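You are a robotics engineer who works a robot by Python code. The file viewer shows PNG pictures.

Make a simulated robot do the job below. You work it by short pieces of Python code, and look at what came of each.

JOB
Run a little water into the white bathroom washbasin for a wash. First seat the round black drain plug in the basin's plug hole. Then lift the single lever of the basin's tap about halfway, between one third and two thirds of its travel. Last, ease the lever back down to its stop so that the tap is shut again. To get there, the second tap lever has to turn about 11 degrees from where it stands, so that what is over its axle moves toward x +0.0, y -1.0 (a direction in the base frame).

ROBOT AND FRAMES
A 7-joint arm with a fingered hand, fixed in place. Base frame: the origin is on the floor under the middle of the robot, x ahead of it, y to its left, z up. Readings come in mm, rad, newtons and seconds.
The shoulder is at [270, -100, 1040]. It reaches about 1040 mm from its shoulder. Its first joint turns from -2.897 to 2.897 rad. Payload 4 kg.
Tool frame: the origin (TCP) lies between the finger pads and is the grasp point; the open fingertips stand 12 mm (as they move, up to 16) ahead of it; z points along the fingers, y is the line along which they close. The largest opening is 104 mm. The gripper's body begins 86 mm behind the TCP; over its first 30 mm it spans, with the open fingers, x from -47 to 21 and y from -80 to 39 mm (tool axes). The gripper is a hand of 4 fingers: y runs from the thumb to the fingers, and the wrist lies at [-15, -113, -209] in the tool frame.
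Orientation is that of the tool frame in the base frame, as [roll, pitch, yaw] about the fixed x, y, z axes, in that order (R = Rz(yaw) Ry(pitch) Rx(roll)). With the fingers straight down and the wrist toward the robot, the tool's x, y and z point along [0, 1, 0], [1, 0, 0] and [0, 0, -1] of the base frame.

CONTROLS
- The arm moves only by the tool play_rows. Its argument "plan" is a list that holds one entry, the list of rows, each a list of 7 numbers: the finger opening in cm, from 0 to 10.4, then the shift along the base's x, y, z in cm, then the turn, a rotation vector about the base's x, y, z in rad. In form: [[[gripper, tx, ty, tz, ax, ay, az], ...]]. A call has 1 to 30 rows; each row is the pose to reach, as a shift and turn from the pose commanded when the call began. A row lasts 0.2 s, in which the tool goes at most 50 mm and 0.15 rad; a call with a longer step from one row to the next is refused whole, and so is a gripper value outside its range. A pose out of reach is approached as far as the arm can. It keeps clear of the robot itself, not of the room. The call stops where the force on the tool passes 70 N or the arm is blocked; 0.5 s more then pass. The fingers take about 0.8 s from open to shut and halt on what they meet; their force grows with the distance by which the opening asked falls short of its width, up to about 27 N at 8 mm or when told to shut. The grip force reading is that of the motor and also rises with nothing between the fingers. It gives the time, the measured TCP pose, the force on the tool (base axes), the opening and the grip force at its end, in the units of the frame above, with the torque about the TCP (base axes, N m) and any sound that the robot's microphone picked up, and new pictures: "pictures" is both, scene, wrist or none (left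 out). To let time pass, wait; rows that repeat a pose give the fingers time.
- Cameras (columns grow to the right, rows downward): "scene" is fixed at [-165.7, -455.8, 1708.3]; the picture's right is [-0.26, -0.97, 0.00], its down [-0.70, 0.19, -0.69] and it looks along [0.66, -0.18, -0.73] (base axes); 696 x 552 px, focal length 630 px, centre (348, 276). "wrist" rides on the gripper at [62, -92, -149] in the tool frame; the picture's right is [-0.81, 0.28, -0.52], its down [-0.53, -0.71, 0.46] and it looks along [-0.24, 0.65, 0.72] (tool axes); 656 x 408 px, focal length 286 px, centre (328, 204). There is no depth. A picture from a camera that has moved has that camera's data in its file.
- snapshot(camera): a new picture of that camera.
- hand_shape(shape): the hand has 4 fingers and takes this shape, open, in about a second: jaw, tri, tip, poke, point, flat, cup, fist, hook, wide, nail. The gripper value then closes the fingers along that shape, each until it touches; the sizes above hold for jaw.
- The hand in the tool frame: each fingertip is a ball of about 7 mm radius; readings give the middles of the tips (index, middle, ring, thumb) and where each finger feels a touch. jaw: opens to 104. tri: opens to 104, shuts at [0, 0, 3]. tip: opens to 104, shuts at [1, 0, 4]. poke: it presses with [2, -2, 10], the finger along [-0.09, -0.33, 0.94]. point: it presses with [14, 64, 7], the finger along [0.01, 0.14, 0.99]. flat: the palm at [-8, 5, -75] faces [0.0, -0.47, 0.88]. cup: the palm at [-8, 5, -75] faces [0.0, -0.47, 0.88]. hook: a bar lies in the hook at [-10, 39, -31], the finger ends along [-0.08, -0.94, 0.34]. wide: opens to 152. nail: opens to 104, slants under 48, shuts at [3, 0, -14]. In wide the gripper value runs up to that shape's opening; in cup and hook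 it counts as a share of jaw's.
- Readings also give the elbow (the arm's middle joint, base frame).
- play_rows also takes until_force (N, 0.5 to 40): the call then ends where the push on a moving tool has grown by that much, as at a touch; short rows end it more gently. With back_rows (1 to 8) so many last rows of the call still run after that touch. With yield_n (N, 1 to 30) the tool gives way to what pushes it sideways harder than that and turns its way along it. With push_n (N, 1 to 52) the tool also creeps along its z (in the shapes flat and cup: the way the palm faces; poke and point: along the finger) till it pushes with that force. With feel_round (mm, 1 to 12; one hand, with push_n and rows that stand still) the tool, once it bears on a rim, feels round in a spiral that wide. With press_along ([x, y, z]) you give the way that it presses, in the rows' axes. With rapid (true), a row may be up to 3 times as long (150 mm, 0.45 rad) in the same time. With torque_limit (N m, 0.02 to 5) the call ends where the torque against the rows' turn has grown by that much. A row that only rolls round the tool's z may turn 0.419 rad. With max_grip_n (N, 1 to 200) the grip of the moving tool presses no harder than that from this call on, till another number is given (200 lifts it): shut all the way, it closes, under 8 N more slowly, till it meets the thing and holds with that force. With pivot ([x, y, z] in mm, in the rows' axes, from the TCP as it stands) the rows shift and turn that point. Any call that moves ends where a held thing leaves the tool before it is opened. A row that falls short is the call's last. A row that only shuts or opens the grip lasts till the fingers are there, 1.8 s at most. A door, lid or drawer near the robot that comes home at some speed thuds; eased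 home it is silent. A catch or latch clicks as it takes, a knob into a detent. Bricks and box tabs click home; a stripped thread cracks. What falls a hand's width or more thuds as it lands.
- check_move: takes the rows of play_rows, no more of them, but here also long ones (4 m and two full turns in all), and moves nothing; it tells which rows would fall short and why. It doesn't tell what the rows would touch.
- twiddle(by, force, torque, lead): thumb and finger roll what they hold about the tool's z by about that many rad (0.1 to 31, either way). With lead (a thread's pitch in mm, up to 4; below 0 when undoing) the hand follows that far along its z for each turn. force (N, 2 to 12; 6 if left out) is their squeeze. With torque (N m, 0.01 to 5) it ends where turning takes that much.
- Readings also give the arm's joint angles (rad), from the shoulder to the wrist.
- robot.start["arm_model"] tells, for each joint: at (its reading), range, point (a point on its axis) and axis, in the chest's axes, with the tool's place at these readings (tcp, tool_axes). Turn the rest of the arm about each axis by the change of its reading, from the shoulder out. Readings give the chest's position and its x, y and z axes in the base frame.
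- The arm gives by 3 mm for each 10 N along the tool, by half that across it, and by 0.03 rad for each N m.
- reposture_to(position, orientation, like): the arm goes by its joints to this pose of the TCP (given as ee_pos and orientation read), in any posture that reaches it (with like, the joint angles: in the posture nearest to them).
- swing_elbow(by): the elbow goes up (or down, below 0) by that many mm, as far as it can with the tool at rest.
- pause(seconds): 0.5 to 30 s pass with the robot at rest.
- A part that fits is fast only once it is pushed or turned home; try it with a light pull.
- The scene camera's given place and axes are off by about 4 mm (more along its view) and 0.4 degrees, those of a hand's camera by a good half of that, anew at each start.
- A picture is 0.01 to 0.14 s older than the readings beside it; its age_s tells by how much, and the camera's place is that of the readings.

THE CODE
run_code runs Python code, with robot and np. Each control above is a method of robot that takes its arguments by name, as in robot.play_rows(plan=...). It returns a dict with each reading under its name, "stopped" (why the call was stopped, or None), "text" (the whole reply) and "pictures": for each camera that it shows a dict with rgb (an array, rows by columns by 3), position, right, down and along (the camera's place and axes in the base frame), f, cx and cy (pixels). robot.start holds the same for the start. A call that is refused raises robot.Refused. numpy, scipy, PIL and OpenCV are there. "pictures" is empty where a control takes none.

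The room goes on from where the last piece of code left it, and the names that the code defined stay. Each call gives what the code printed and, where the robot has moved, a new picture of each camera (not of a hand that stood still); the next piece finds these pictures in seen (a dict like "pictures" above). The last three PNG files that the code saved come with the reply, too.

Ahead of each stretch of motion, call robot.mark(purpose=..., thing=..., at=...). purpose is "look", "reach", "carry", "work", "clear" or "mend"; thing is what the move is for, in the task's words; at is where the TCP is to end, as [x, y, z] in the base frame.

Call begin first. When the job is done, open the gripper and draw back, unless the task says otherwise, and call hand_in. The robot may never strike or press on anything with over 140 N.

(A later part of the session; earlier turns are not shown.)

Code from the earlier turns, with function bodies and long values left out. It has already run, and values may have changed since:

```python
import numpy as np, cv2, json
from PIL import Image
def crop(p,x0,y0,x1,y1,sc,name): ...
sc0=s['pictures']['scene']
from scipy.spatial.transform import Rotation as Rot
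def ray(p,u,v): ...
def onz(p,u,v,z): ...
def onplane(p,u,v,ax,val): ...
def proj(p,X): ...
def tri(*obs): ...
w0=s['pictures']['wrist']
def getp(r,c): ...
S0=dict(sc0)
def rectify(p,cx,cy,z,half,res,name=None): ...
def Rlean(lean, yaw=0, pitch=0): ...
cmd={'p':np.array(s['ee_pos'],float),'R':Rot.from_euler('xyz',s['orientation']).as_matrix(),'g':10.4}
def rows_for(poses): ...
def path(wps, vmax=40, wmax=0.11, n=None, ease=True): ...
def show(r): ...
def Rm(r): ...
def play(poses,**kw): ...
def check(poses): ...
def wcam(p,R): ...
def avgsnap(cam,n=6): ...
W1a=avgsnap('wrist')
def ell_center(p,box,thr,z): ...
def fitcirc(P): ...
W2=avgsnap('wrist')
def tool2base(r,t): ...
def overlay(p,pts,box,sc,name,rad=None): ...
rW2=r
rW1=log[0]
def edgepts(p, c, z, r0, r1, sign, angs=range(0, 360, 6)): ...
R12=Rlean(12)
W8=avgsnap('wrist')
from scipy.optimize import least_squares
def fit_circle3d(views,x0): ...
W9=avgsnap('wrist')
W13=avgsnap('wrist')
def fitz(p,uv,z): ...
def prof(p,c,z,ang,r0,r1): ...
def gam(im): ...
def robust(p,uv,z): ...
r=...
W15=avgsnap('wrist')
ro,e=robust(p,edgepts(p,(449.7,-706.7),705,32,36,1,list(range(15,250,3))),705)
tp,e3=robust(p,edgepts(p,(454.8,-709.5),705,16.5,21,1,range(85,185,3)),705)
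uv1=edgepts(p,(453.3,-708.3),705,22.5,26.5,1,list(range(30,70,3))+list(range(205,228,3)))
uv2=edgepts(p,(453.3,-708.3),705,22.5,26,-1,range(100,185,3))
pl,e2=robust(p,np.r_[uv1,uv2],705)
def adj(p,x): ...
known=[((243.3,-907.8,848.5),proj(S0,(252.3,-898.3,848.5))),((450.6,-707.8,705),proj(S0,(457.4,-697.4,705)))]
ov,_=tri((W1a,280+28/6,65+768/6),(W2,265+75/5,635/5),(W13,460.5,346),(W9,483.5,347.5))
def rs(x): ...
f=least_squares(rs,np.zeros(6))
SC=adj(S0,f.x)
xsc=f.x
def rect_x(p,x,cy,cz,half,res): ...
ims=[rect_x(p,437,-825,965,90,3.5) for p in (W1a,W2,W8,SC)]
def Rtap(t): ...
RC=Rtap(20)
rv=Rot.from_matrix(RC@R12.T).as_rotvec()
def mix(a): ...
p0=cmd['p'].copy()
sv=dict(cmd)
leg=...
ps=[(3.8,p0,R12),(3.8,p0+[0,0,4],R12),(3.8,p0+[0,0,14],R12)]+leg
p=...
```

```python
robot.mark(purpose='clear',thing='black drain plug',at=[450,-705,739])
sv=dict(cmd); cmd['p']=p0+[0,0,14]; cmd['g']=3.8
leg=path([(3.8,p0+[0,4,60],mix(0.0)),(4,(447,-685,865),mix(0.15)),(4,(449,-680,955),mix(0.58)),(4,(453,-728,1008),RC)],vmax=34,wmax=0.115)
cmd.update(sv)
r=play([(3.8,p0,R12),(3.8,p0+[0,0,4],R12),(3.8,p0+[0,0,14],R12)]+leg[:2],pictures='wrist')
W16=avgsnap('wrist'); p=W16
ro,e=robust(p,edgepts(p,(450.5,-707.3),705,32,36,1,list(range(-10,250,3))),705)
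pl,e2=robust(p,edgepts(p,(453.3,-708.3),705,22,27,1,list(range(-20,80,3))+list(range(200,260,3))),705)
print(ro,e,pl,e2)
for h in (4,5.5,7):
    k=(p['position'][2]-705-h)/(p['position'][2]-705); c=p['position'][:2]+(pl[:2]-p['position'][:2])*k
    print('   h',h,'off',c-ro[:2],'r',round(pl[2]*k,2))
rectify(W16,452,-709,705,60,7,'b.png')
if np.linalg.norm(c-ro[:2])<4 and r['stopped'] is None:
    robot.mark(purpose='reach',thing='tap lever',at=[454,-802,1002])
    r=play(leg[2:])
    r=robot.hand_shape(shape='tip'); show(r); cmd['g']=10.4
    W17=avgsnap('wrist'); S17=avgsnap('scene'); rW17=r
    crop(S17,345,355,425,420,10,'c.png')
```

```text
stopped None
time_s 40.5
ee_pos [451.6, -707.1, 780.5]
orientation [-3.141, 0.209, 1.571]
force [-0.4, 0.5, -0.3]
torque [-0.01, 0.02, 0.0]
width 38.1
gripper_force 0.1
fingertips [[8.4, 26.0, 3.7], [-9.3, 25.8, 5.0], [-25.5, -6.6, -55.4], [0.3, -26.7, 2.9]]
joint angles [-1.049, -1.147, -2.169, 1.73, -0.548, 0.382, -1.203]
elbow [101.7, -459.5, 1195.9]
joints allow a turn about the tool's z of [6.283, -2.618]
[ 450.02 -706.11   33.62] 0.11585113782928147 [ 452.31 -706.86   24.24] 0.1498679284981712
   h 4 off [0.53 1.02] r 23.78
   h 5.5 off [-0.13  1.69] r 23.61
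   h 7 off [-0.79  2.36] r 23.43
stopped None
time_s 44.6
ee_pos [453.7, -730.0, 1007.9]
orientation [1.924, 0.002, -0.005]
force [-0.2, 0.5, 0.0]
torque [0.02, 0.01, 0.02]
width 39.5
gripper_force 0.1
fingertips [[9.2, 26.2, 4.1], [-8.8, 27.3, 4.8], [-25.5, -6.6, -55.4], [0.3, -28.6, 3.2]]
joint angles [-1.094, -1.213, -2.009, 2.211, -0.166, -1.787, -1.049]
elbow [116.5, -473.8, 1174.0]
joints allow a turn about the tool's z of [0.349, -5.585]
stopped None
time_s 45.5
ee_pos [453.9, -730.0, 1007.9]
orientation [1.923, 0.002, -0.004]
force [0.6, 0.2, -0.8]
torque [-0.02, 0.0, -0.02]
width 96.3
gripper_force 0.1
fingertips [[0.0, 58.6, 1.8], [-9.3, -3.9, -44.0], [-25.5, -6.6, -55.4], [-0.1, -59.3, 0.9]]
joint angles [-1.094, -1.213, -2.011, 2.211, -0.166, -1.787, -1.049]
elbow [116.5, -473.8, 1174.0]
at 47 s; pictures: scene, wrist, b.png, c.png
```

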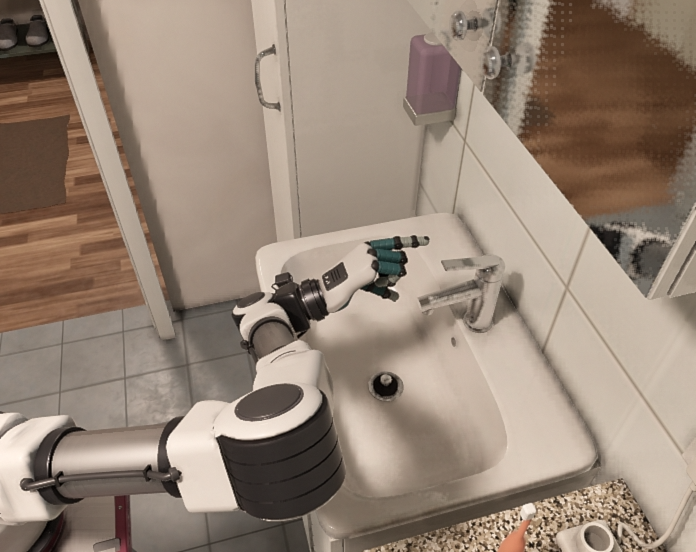

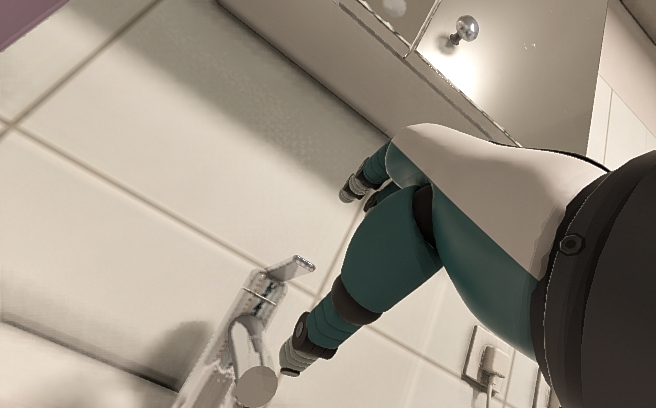

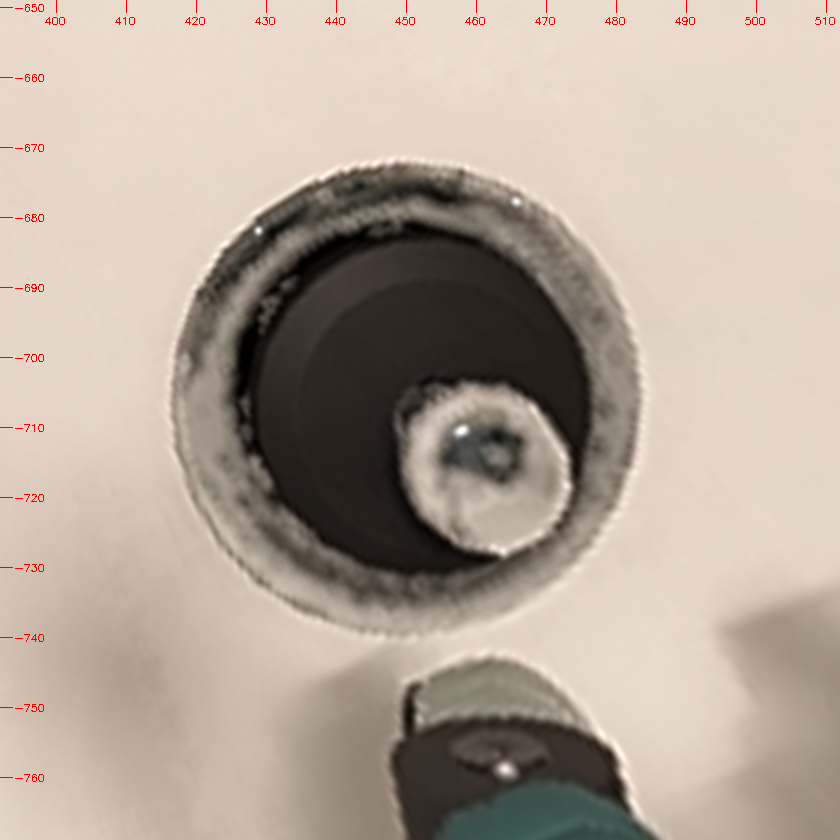

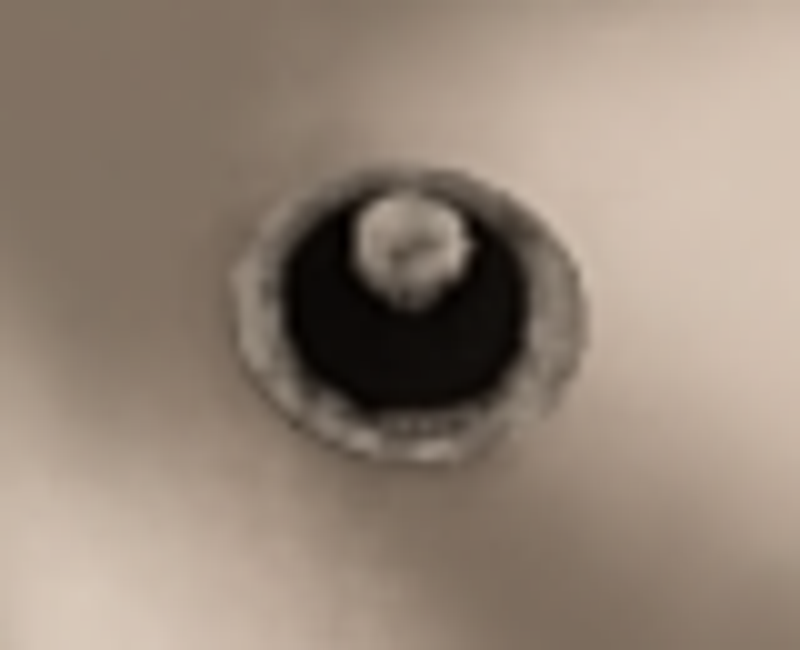

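```python
crop(W17,225,235,335,325,9,'a.png')
crop(S17,360,215,520,345,6,'b.png')
crop(W17,170,290,330,408,6,'c.png')
for X in [(461,-787.5,1009.5),(441,-787.5,1009.5),(461,-787,1005),(441,-787,1005)]: print(X,(proj(W17,X)-[225,235])*9)
print(W17['position'])
for t in rW17['fingertips']: print(tool2base(rW17,t),(proj(SC,tool2base(rW17,t))-[360,215])*6,(proj(S0,tool2base(rW17,t))-[360,215])*6)
```

```text
(461, -787.5, 1009.5) [605.67 181.55]
(441, -787.5, 1009.5) [787.69 288.2 ]
(461, -787, 1005) [582.96 226.21]
(441, -787, 1005) [767.04 332.85]
[ 517.4 -559.3  973.8]
[ 453.92 -751.9  1062.28] [385.1 168.8] [433.16 179.86]
[ 444.79 -687.32 1019.44] [140.83 363.5 ] [186.63 374.24]
[ 428.64 -675.62 1020.87] [116.07 414.27] [161.74 425.15]
[ 453.77 -710.39  951.93] [201.68 496.84] [246.32 508.11]
at 47 s; pictures: a.png, b.png, c.png
```

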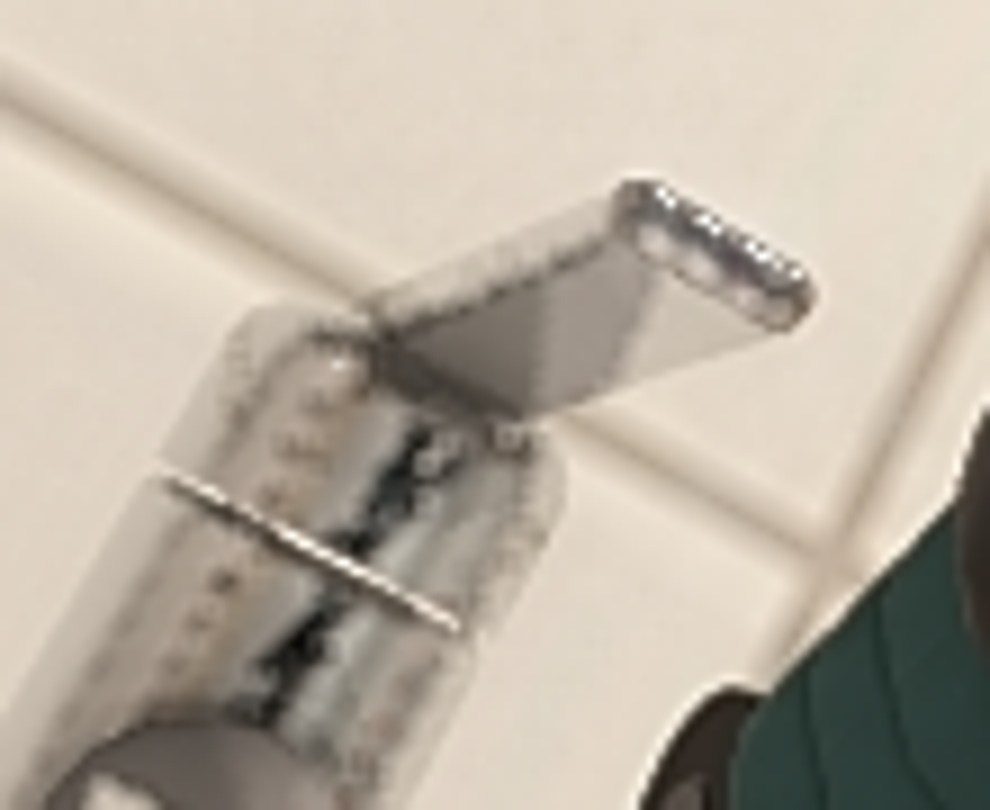

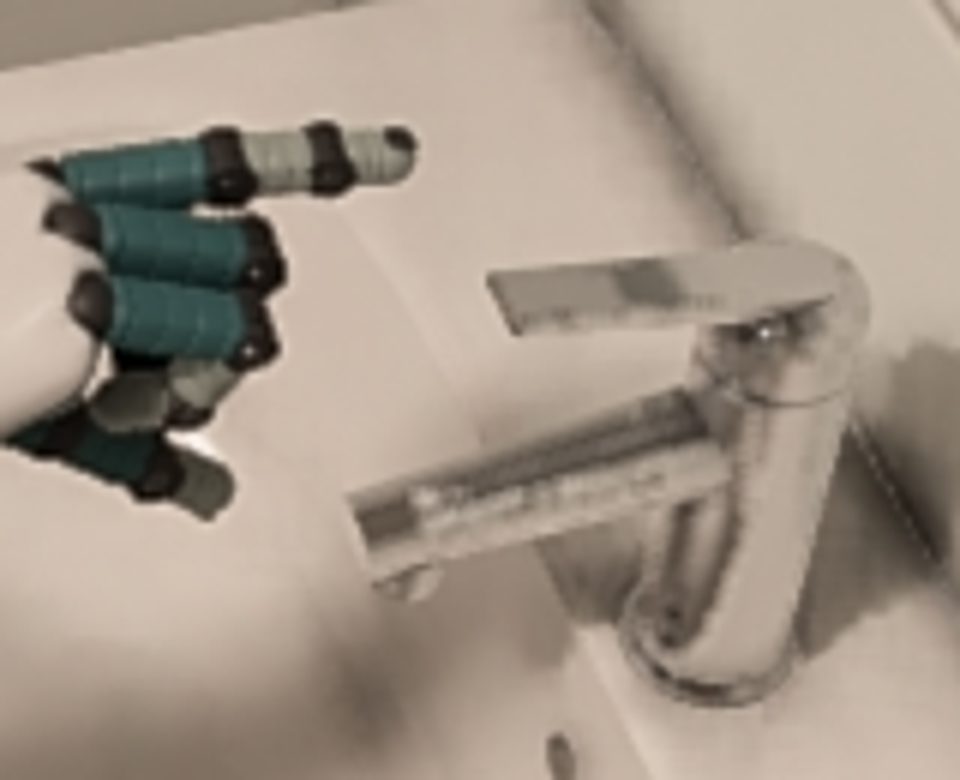

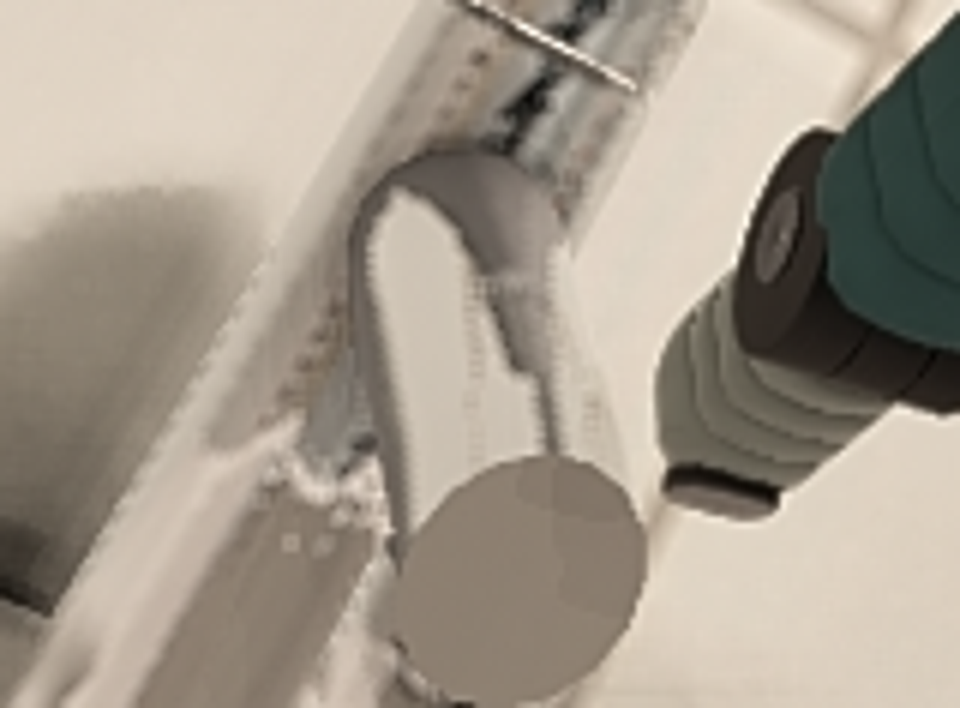

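```python
def corr(p,rr,dl):
    q=dict(p); q['position']=p['position']+Rm(rr)@np.array(dl); return q
for dl in ([0,0,0],[-0.8,1.6,3],[-1.2,2.5,4.5]):
    a=corr(W1a,rW1,dl); b=corr(W17,rW17,dl)
    print(dl,'tip',tri((a,280+637/6,65+128/6),(b,225+715/9,235+255/9)))
    print('   spout end',tri((a,280+158/6,65+250/6),(b,170+520/6,290+582/6)))
    X=tri((a,280+637/6,65+128/6),(b,225+715/9,235+255/9))[0]
    print('   ends',[onplane(b,225+u/9,235+v/9,1,X[1]) for u,v in [(618,198),(812,310),(728,228),(700,280)]])
    print('   seam',[onplane(b,225+u/9,235+v/9,1,-876) for u,v in [(152,466),(478,645)]],'under root',[onplane(b,225+u/9,235+v/9,1,-857) for u,v in [(375,345),(525,420)]])
    c=corr(W2,rW2,dl)
    print('   W2 body',[onplane(c,265+u/5,v/5,0,X[0]) for u,v in [(770,462),(665,290),(888,335),(730,20),(760,0)]])
    for t in (rW17['fingertips'][0],rW17['fingertips'][3]): print('   ft',proj(b,tool2base(rW17,t)))
overlay(W17,[tool2base(rW17,t) for t in rW17['fingertips']],(260,160,400,390),4,'a.png',6)
```

```text
[0, 0, 0] tip (array([ 448.73, -787.15, 1008.6 ]), [array([ 0.1, -0.1]), array([-0. ,  0.2])])
   spout end (array([ 449.21, -756.45,  925.02]), [array([-0.9,  0.4]), array([-0.1, -2.1])])
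   ends [array([ 459.34, -787.15, 1008.73]), array([ 438.05, -787.15, 1008.84]), array([ 448.86, -787.15, 1011.41]), array([ 448.94, -787.15, 1006.1 ])]
   seam [array([ 470.19, -876.  ,  969.46]), array([ 425.78, -876.  ,  968.72])] under root [array([ 458.24, -857.  ,  991.75]), array([ 438.77, -857.  ,  992.5 ])]
   W2 body [array([ 448.73, -893.23,  965.2 ]), array([ 448.73, -852.11,  966.15]), array([ 448.73, -883.75,  995.21]), array([ 448.73, -821.63,  998.27]), array([ 448.73, -822.27, 1003.56])]
   ft [346.05 198.03]
   ft [292.45 361.15]
[-0.8, 1.6, 3] tip (array([ 448.34, -787.96, 1007.72]), [array([ 1. , -0.9]), array([-0.2,  1.4])])
   spout end (array([ 448.46, -757.86,  925.07]), [array([-0.,  0.]), array([ 0. , -0.1])])
   ends [array([ 459.18, -787.96, 1008.81]), array([ 438.12, -787.96, 1008.92]), array([ 448.82, -787.96, 1011.46]), array([ 448.9 , -787.96, 1006.2 ])]
   seam [array([ 469.88, -876.  ,  969.98]), array([ 425.94, -876.  ,  969.25])] under root [array([ 458.1 , -857.  ,  992.01]), array([ 438.84, -857.  ,  992.76])]
   W2 body [array([ 448.34, -894.01,  963.09]), array([ 448.34, -853.16,  964.04]), array([ 448.34, -884.6 ,  992.9 ]), array([ 448.34, -822.89,  995.94]), array([ 448.34, -823.53, 1001.19])]
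   ft [346.95 197.08]
   ft [292.55 363.63]
[-1.2, 2.5, 4.5] tip (array([ 448.16, -788.34, 1007.34]), [array([ 1.5, -1.3]), array([-0.3,  2.1])])
   spout end (array([ 448.1 , -758.55,  925.18]), [array([ 0.4, -0.2]), array([0.1, 0.9])])
   ends [array([ 459.12, -788.34, 1008.93]), array([ 438.19, -788.34, 1009.04]), array([ 448.81, -788.34, 1011.56]), array([ 448.89, -788.34, 1006.34])]
   seam [array([ 469.73, -876.  ,  970.33]), array([ 426.03, -876.  ,  969.6 ])] under root [array([ 458.03, -857.  ,  992.24]), array([ 438.89, -857.  ,  992.98])]
   W2 body [array([ 448.16, -894.37,  962.06]), array([ 448.16, -853.67,  963.  ]), array([ 448.16, -884.99,  991.76]), array([ 448.16, -823.51,  994.79]), array([ 448.16, -824.14, 1000.02])]
   ft [347.38 196.69]
   ft [292.52 365.13]
at 47 s; pictures: a.png
```

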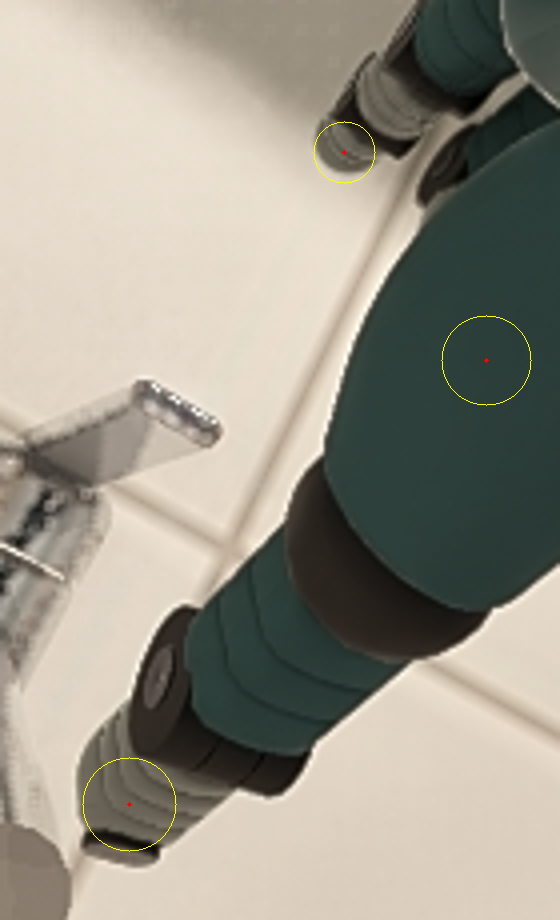

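```python
robot.mark(purpose='reach',thing='tap lever',at=[448.3,-802.7,1005.6])
ps=[(8,(452.5,-731,1008),RC),(5.5,(451.3,-740,1007.8),RC),(3.2,(449.8,-756,1007.3),RC),(3,(448.3,-774,1006.6),RC),(3,(447.7,-789,1006),RC),(3,(447.6,-798,1005.7),RC),(3,(447.6,-801.5,1005.6),RC)]
r=play(ps,pictures='both')
W18=avgsnap('wrist'); S18=avgsnap('scene'); rW18=r
overlay(W18,[tool2base(r,t) for t in (r['fingertips'][0],r['fingertips'][3])]+[(448.7,-787.5,1008)],(240,190,400,340),6,'a.png',6)
crop(S18,380,215,520,345,7,'b.png')
print([tool2base(r,t) for t in r['fingertips']])
```

```text
stopped None
time_s 48.8
ee_pos [450.4, -801.8, 1004.1]
orientation [1.923, 0.003, -0.006]
force [0.1, -0.1, 0.8]
torque [0.0, 0.0, 0.02]
width 29.6
gripper_force 0.0
fingertips [[-0.5, 21.6, 3.8], [-9.1, -4.6, -47.4], [-25.1, -6.6, -54.3], [0.3, -22.9, 3.6]]
joint angles [-1.103, -1.232, -2.032, 2.016, -0.182, -1.611, -1.011]
elbow [119.3, -477.0, 1165.5]
joints allow a turn about the tool's z of [0.873, -5.411]
[array([ 449.89, -812.82, 1023.06]), array([ 441.61, -755.67, 1016.16]), array([ 425.66, -748.41, 1016.71]), array([ 450.66, -797.28,  981.36])]
at 49 s; pictures: scene, wrist, a.png, b.png
```

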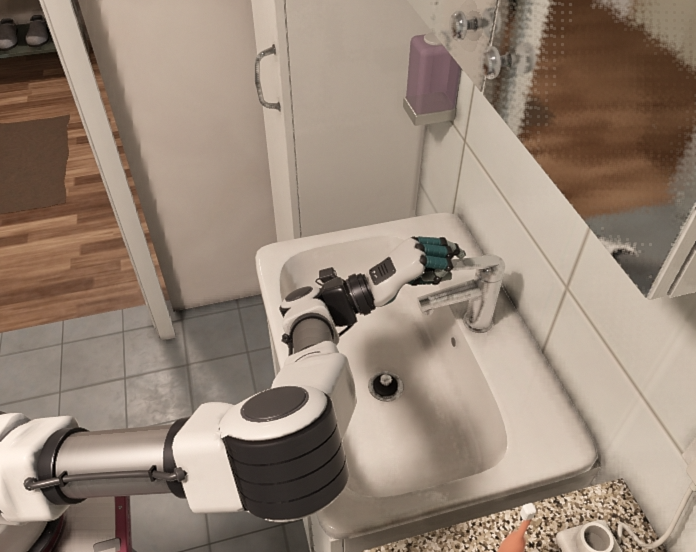

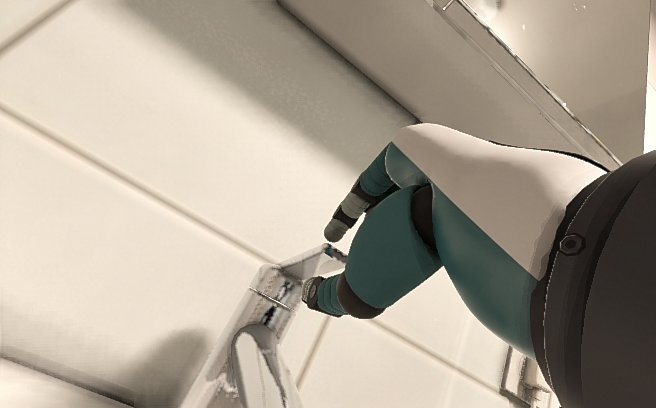

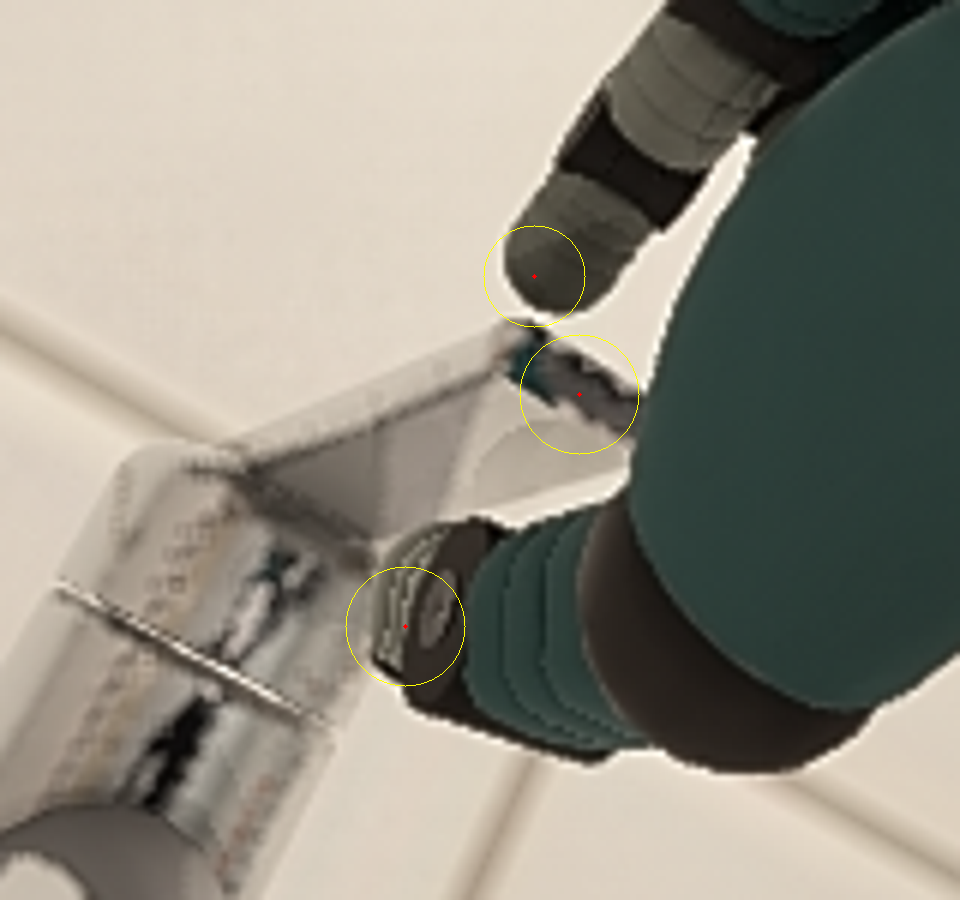

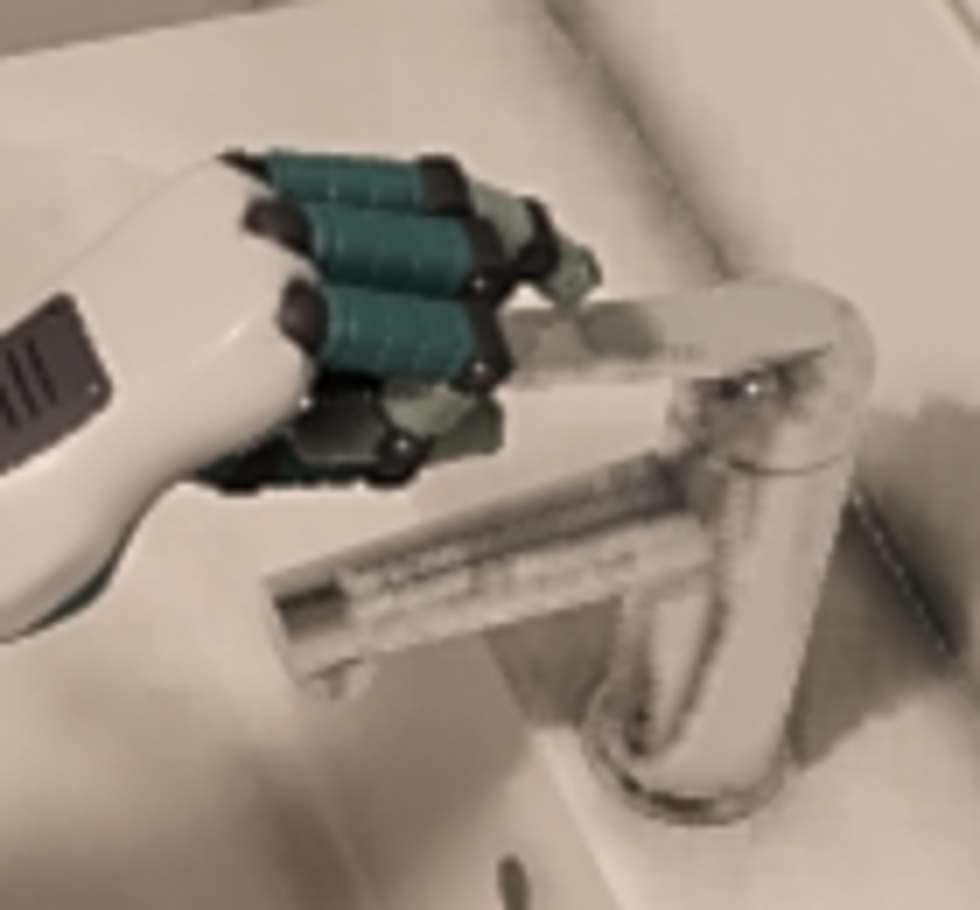

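```python
p=cmd['p']+[-0.3,-2,0.5]
r=play([(2.0,p,RC),(0,p,RC),(0,p,RC)],max_grip_n=14,pictures='both')
W19=avgsnap('wrist'); S19=avgsnap('scene'); rW19=r
overlay(W19,[tool2base(r,t) for t in (r['fingertips'][0],r['fingertips'][3])]+[(448.7,-787.5,1008)],(240,190,400,340),6,'a.png',6)
crop(S19,380,215,520,345,7,'b.png')
print([tool2base(r,t) for t in r['fingertips']]); print([tool2base(r,t) for t in r['touch'] if t])
```

```text
stopped None
time_s 50.9
ee_pos [448.5, -804.4, 1005.1]
orientation [1.922, 0.001, -0.01]
force [-3.4, -1.4, 0.8]
torque [-0.03, -0.03, -0.06]
width 4.7
gripper_force 13.9
fingertips [[4.5, 7.0, 4.4], [-9.0, -4.4, -54.0], [-24.7, -7.9, -62.6], [1.2, -10.7, 2.5]]
joint angles [-1.103, -1.232, -2.032, 2.009, -0.183, -1.609, -1.009]
elbow [119.9, -477.4, 1164.6]
mean force [-1.99, -0.77, 0.85]
touch [[5.4, 2.1, 4.8], None, None, [0.8, -4.9, 2.3]]
joints allow a turn about the tool's z of [0.873, -5.411]
[array([ 452.94, -810.98, 1010.15]), array([ 440.04, -752.1 , 1019.56]), array([ 424.43, -742.66, 1019.24]), array([ 449.7 , -803.08,  994.19])]
[array([ 453.85, -809.68, 1005.42]), array([ 449.29, -804.88,  999.71])]
at 51 s; pictures: scene, wrist, a.png, b.png
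```

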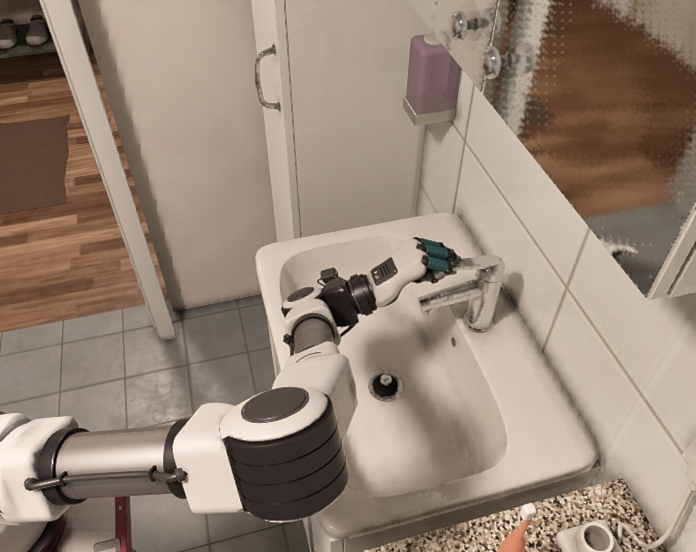

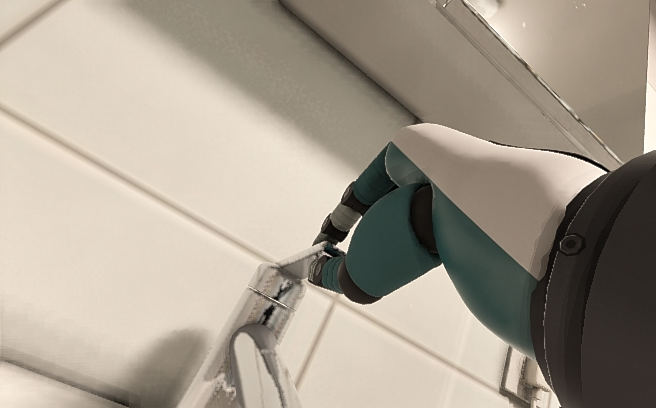

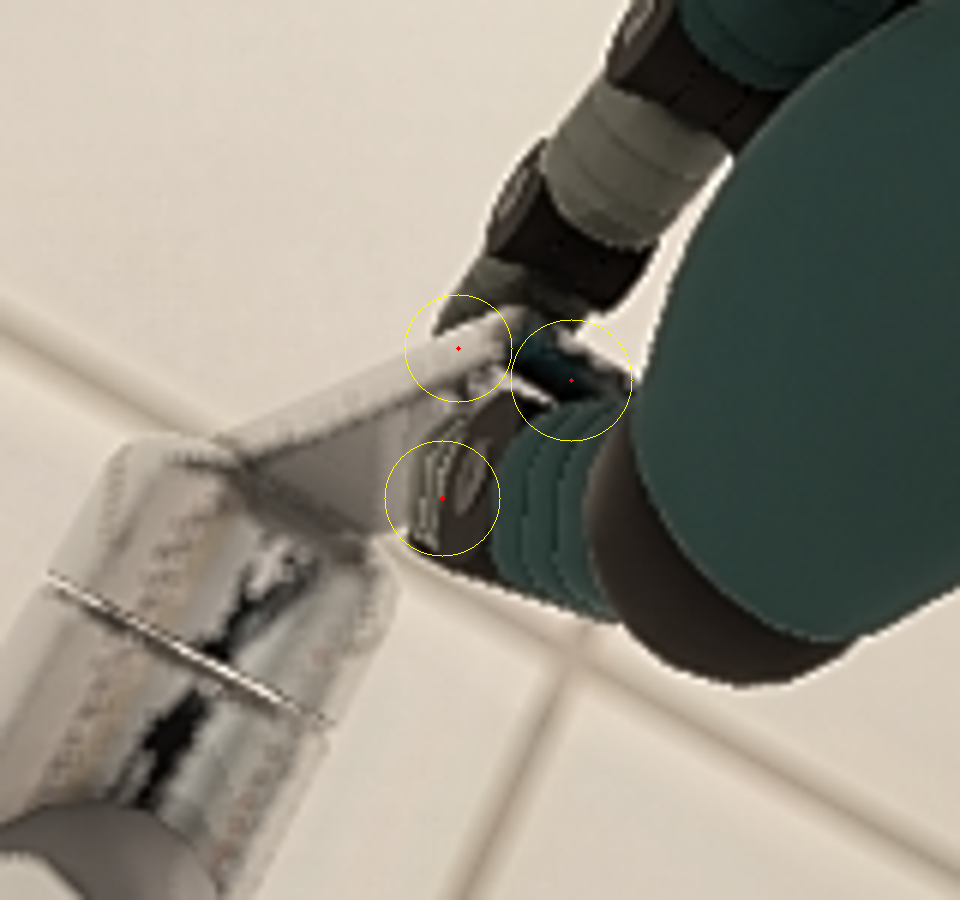

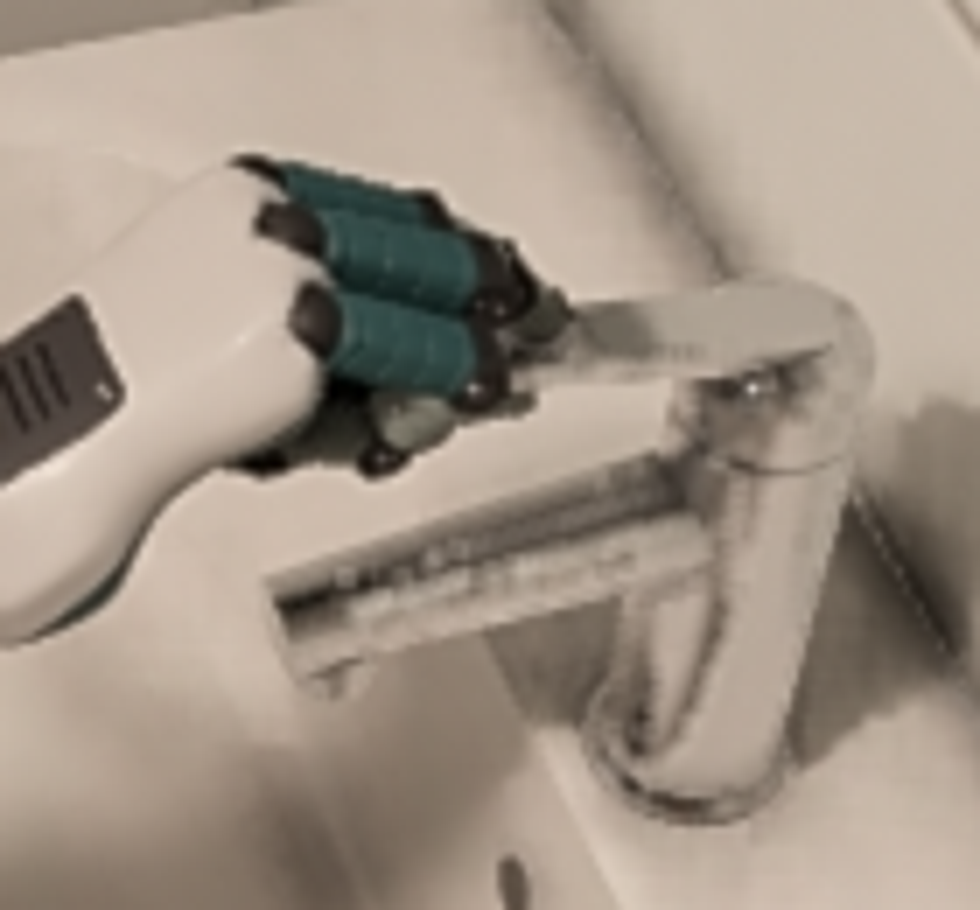

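```python
piv=np.array([448,-875,970.]); pL=cmd['p'].copy(); RL=cmd['R'].copy()
def arc(a):
    Q=Rot.from_euler('x',a,degrees=True).as_matrix(); return (0,piv+Q@(pL-piv),Q@RL)
robot.mark(purpose='work',thing='tap lever',at=arc(11)[1].round(1).tolist())
r=play([arc(a) for a in (1,2.8,5,7.2,9.2,10.5,11.2)],until_force=18,pictures='both')
rW20=r; W20=r['pictures']['wrist']; S20=r['pictures']['scene']
print([tool2base(r,t) for t in r['touch'] if t])
crop(W20,240,190,400,340,6,'a.png')
crop(S20,380,215,520,345,7,'b.png')
def sc_(p): return adj(p,xsc)
Image.fromarray(np.vstack([np.hstack([rect_x(sc_(S19),438,-840,990,70,4.5),rect_x(sc_(S20),438,-840,990,70,4.5)]),np.hstack([rect_x(W19,459,-840,990,70,4.5),rect_x(W20,459,-840,990,70,4.5)])])).save('c.png')
```

```text
stopped None
time_s 52.6
ee_pos [448.0, -812.1, 1019.2]
orientation [2.115, 0.005, -0.008]
force [-0.6, 1.6, -0.5]
torque [-0.04, 0.02, -0.03]
width 4.2
gripper_force 13.9
fingertips [[3.6, 6.1, 4.0], [-8.2, -2.3, -57.9], [-25.0, -3.9, -65.9], [1.2, -10.9, 2.8]]
joint angles [-1.063, -1.159, -1.929, 2.005, 0.072, -1.438, -1.075]
elbow [110.7, -462.1, 1195.7]
touch [[3.4, 1.7, 4.5], None, None, [0.5, -6.4, 2.0]]
joints allow a turn about the tool's z of [4.887, -5.061]
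[array([ 451.36, -816.86, 1018.31]), array([ 448.48, -810.5 , 1012.69])]
at 53 s; pictures: scene, wrist, a.png, b.png, c.png
```

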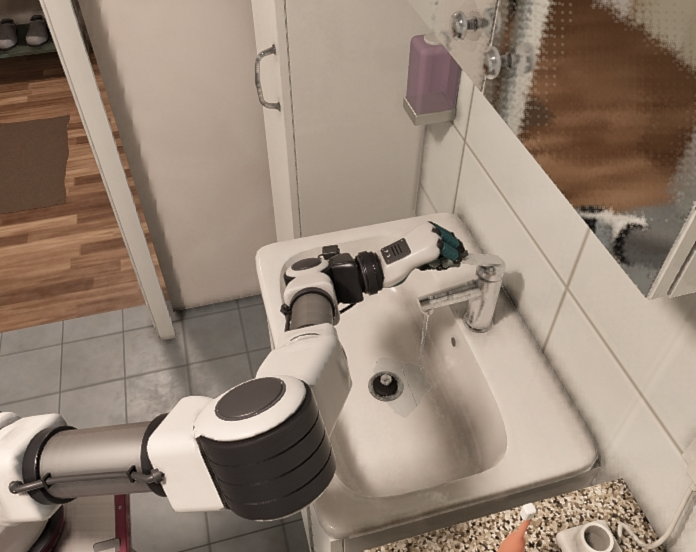

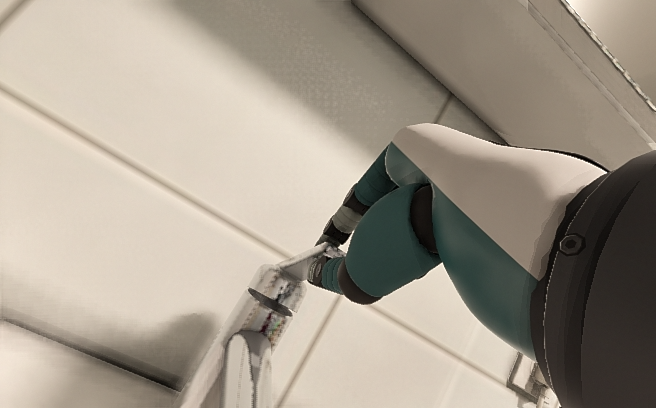

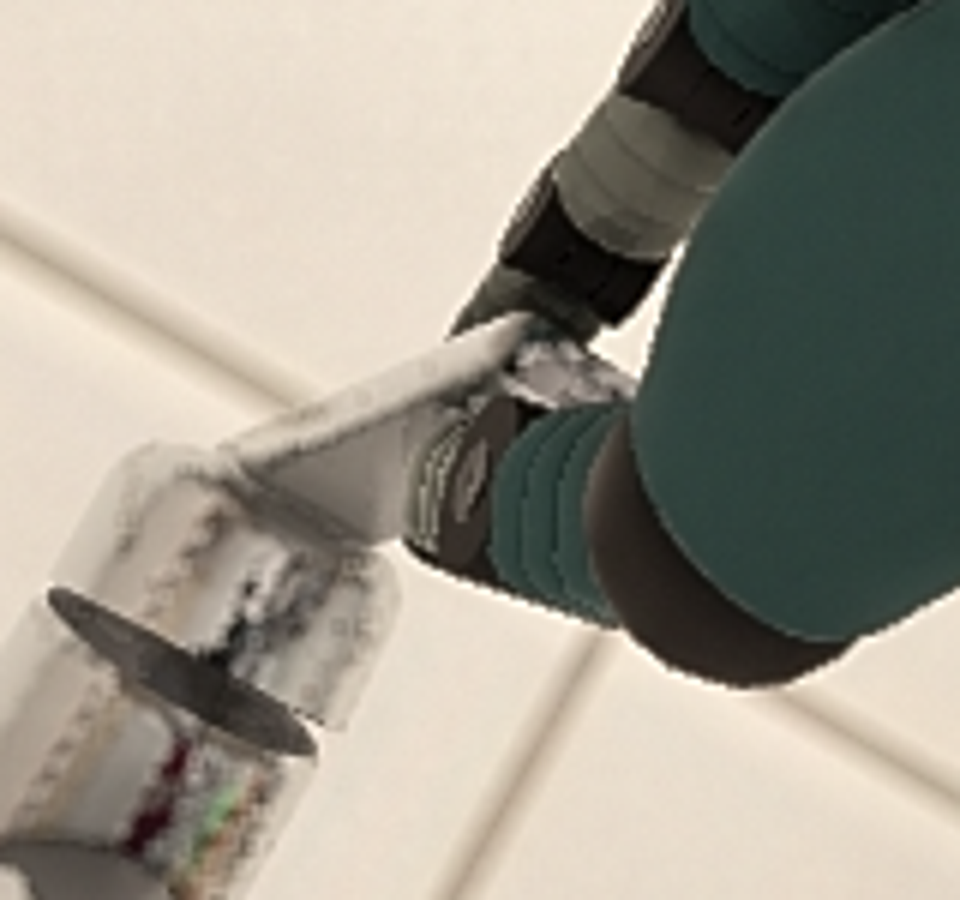

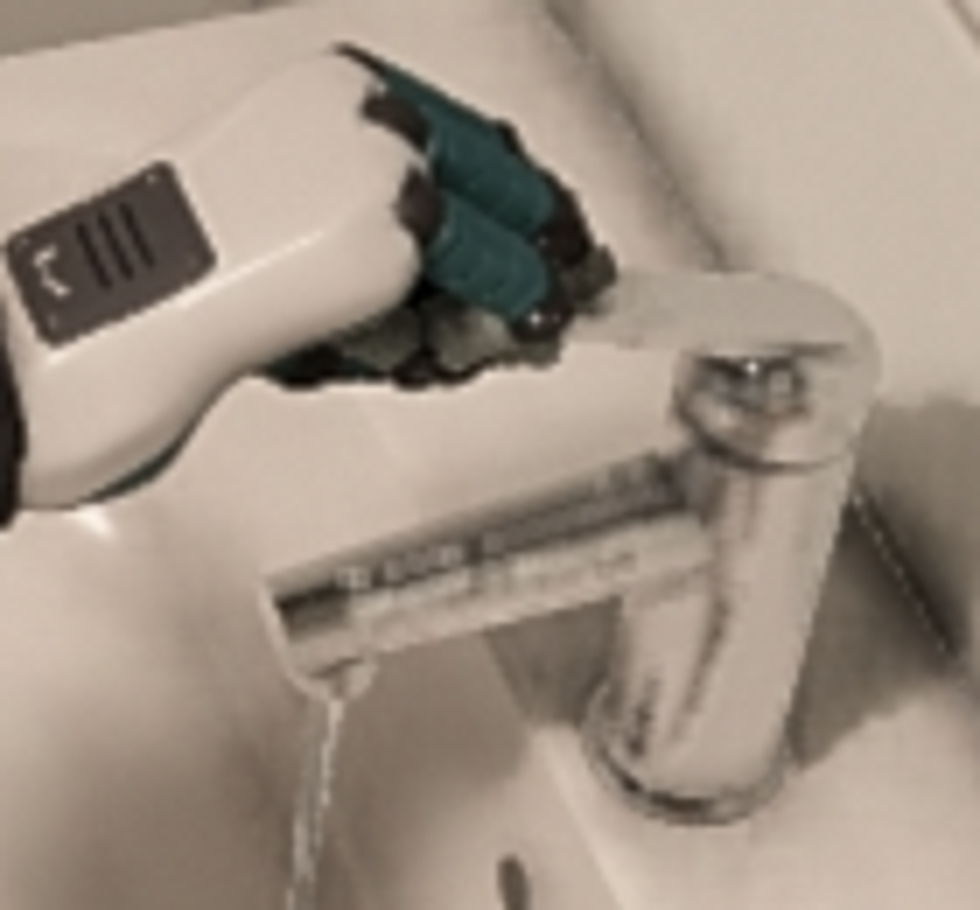

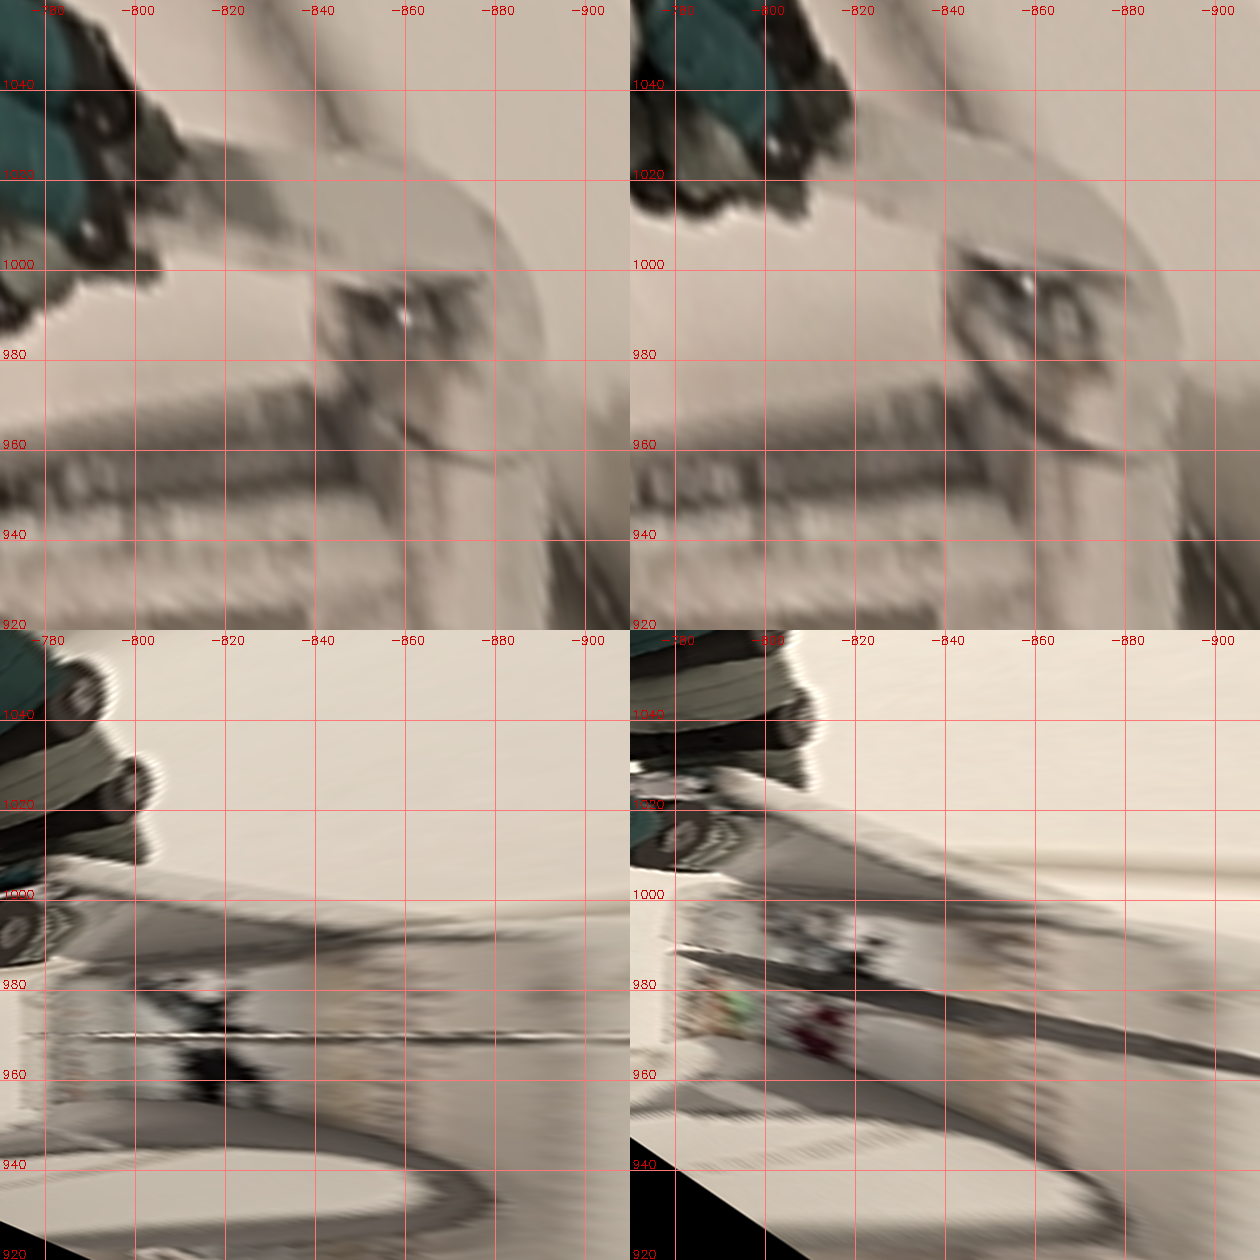

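```python
robot.mark(purpose='work',thing='tap lever',at=arc(0)[1].round(1).tolist())
r=robot.pause(seconds=1.5); show(r)
r=play([arc(a) for a in (10.3,8.7,6.8,5,3.4,2.1,1,0.2,-0.6,-1.3,-2,-2.7,-3.4,-4.1,-4.8)],until_force=7,pictures='both')
rW21=r; W21=avgsnap('wrist',3); S21=avgsnap('scene',3)
print([tool2base(r,t) for t in r['touch'] if t])
crop(W21,240,190,400,340,6,'a.png')
crop(S21,380,215,520,345,7,'b.png')
Image.fromarray(np.vstack([np.hstack([rect_x(sc_(S19),438,-840,990,70,4.5),rect_x(sc_(S21),438,-840,990,70,4.5)]),np.hstack([rect_x(W19,459,-840,990,70,4.5),rect_x(W21,459,-840,990,70,4.5)])])).save('c.png')
```

```text
stopped None
time_s 54.3
ee_pos [447.9, -812.3, 1019.5]
orientation [2.114, 0.006, -0.009]
force [-0.2, 2.3, -0.4]
torque [-0.03, 0.0, 0.02]
width 4.1
gripper_force 14.4
fingertips [[3.6, 6.1, 4.0], [-8.2, -2.3, -57.9], [-25.0, -3.9, -65.9], [1.2, -10.9, 2.8]]
joint angles [-1.063, -1.159, -1.929, 2.005, 0.072, -1.438, -1.075]
elbow [109.4, -461.8, 1196.5]
mean force [-0.32, 1.96, -0.17]
touch [[2.8, 1.9, 5.4], None, None, [0.5, -6.0, 1.9]]
stopped stopped in row 15: the force on the tool changed by as much as was asked; the commanded pose now lies on the row's line, as far along as the tool got
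time_s 58.1
ee_pos [447.6, -803.3, 1002.9]
orientation [1.844, 0.002, -0.002]
force [1.5, -1.6, 2.4]
torque [-0.06, 0.01, 0.05]
width 4.1
gripper_force 14.4
fingertips [[1.3, 7.1, 3.7], [-8.2, -2.3, -57.9], [-25.0, -3.9, -65.9], [1.5, -9.2, 1.6]]
joint angles [-1.122, -1.255, -2.072, 1.99, -0.276, -1.662, -0.988]
elbow [121.9, -484.5, 1154.2]
touch [[0.9, 3.8, 5.2], None, None, [0.5, -4.2, 2.4]]
joints allow a turn about the tool's z of [0.873, -2.269]
stopped in row 15 the force on the tool changed by as much as was asked; the commanded pose now lies on the row's line, as far along as the tool got
[array([ 448.49, -809.33, 1005.15]), array([ 448.09, -804.48,  998.21])]
at 58 s; pictures: scene, wrist, a.png, b.png, c.png
```

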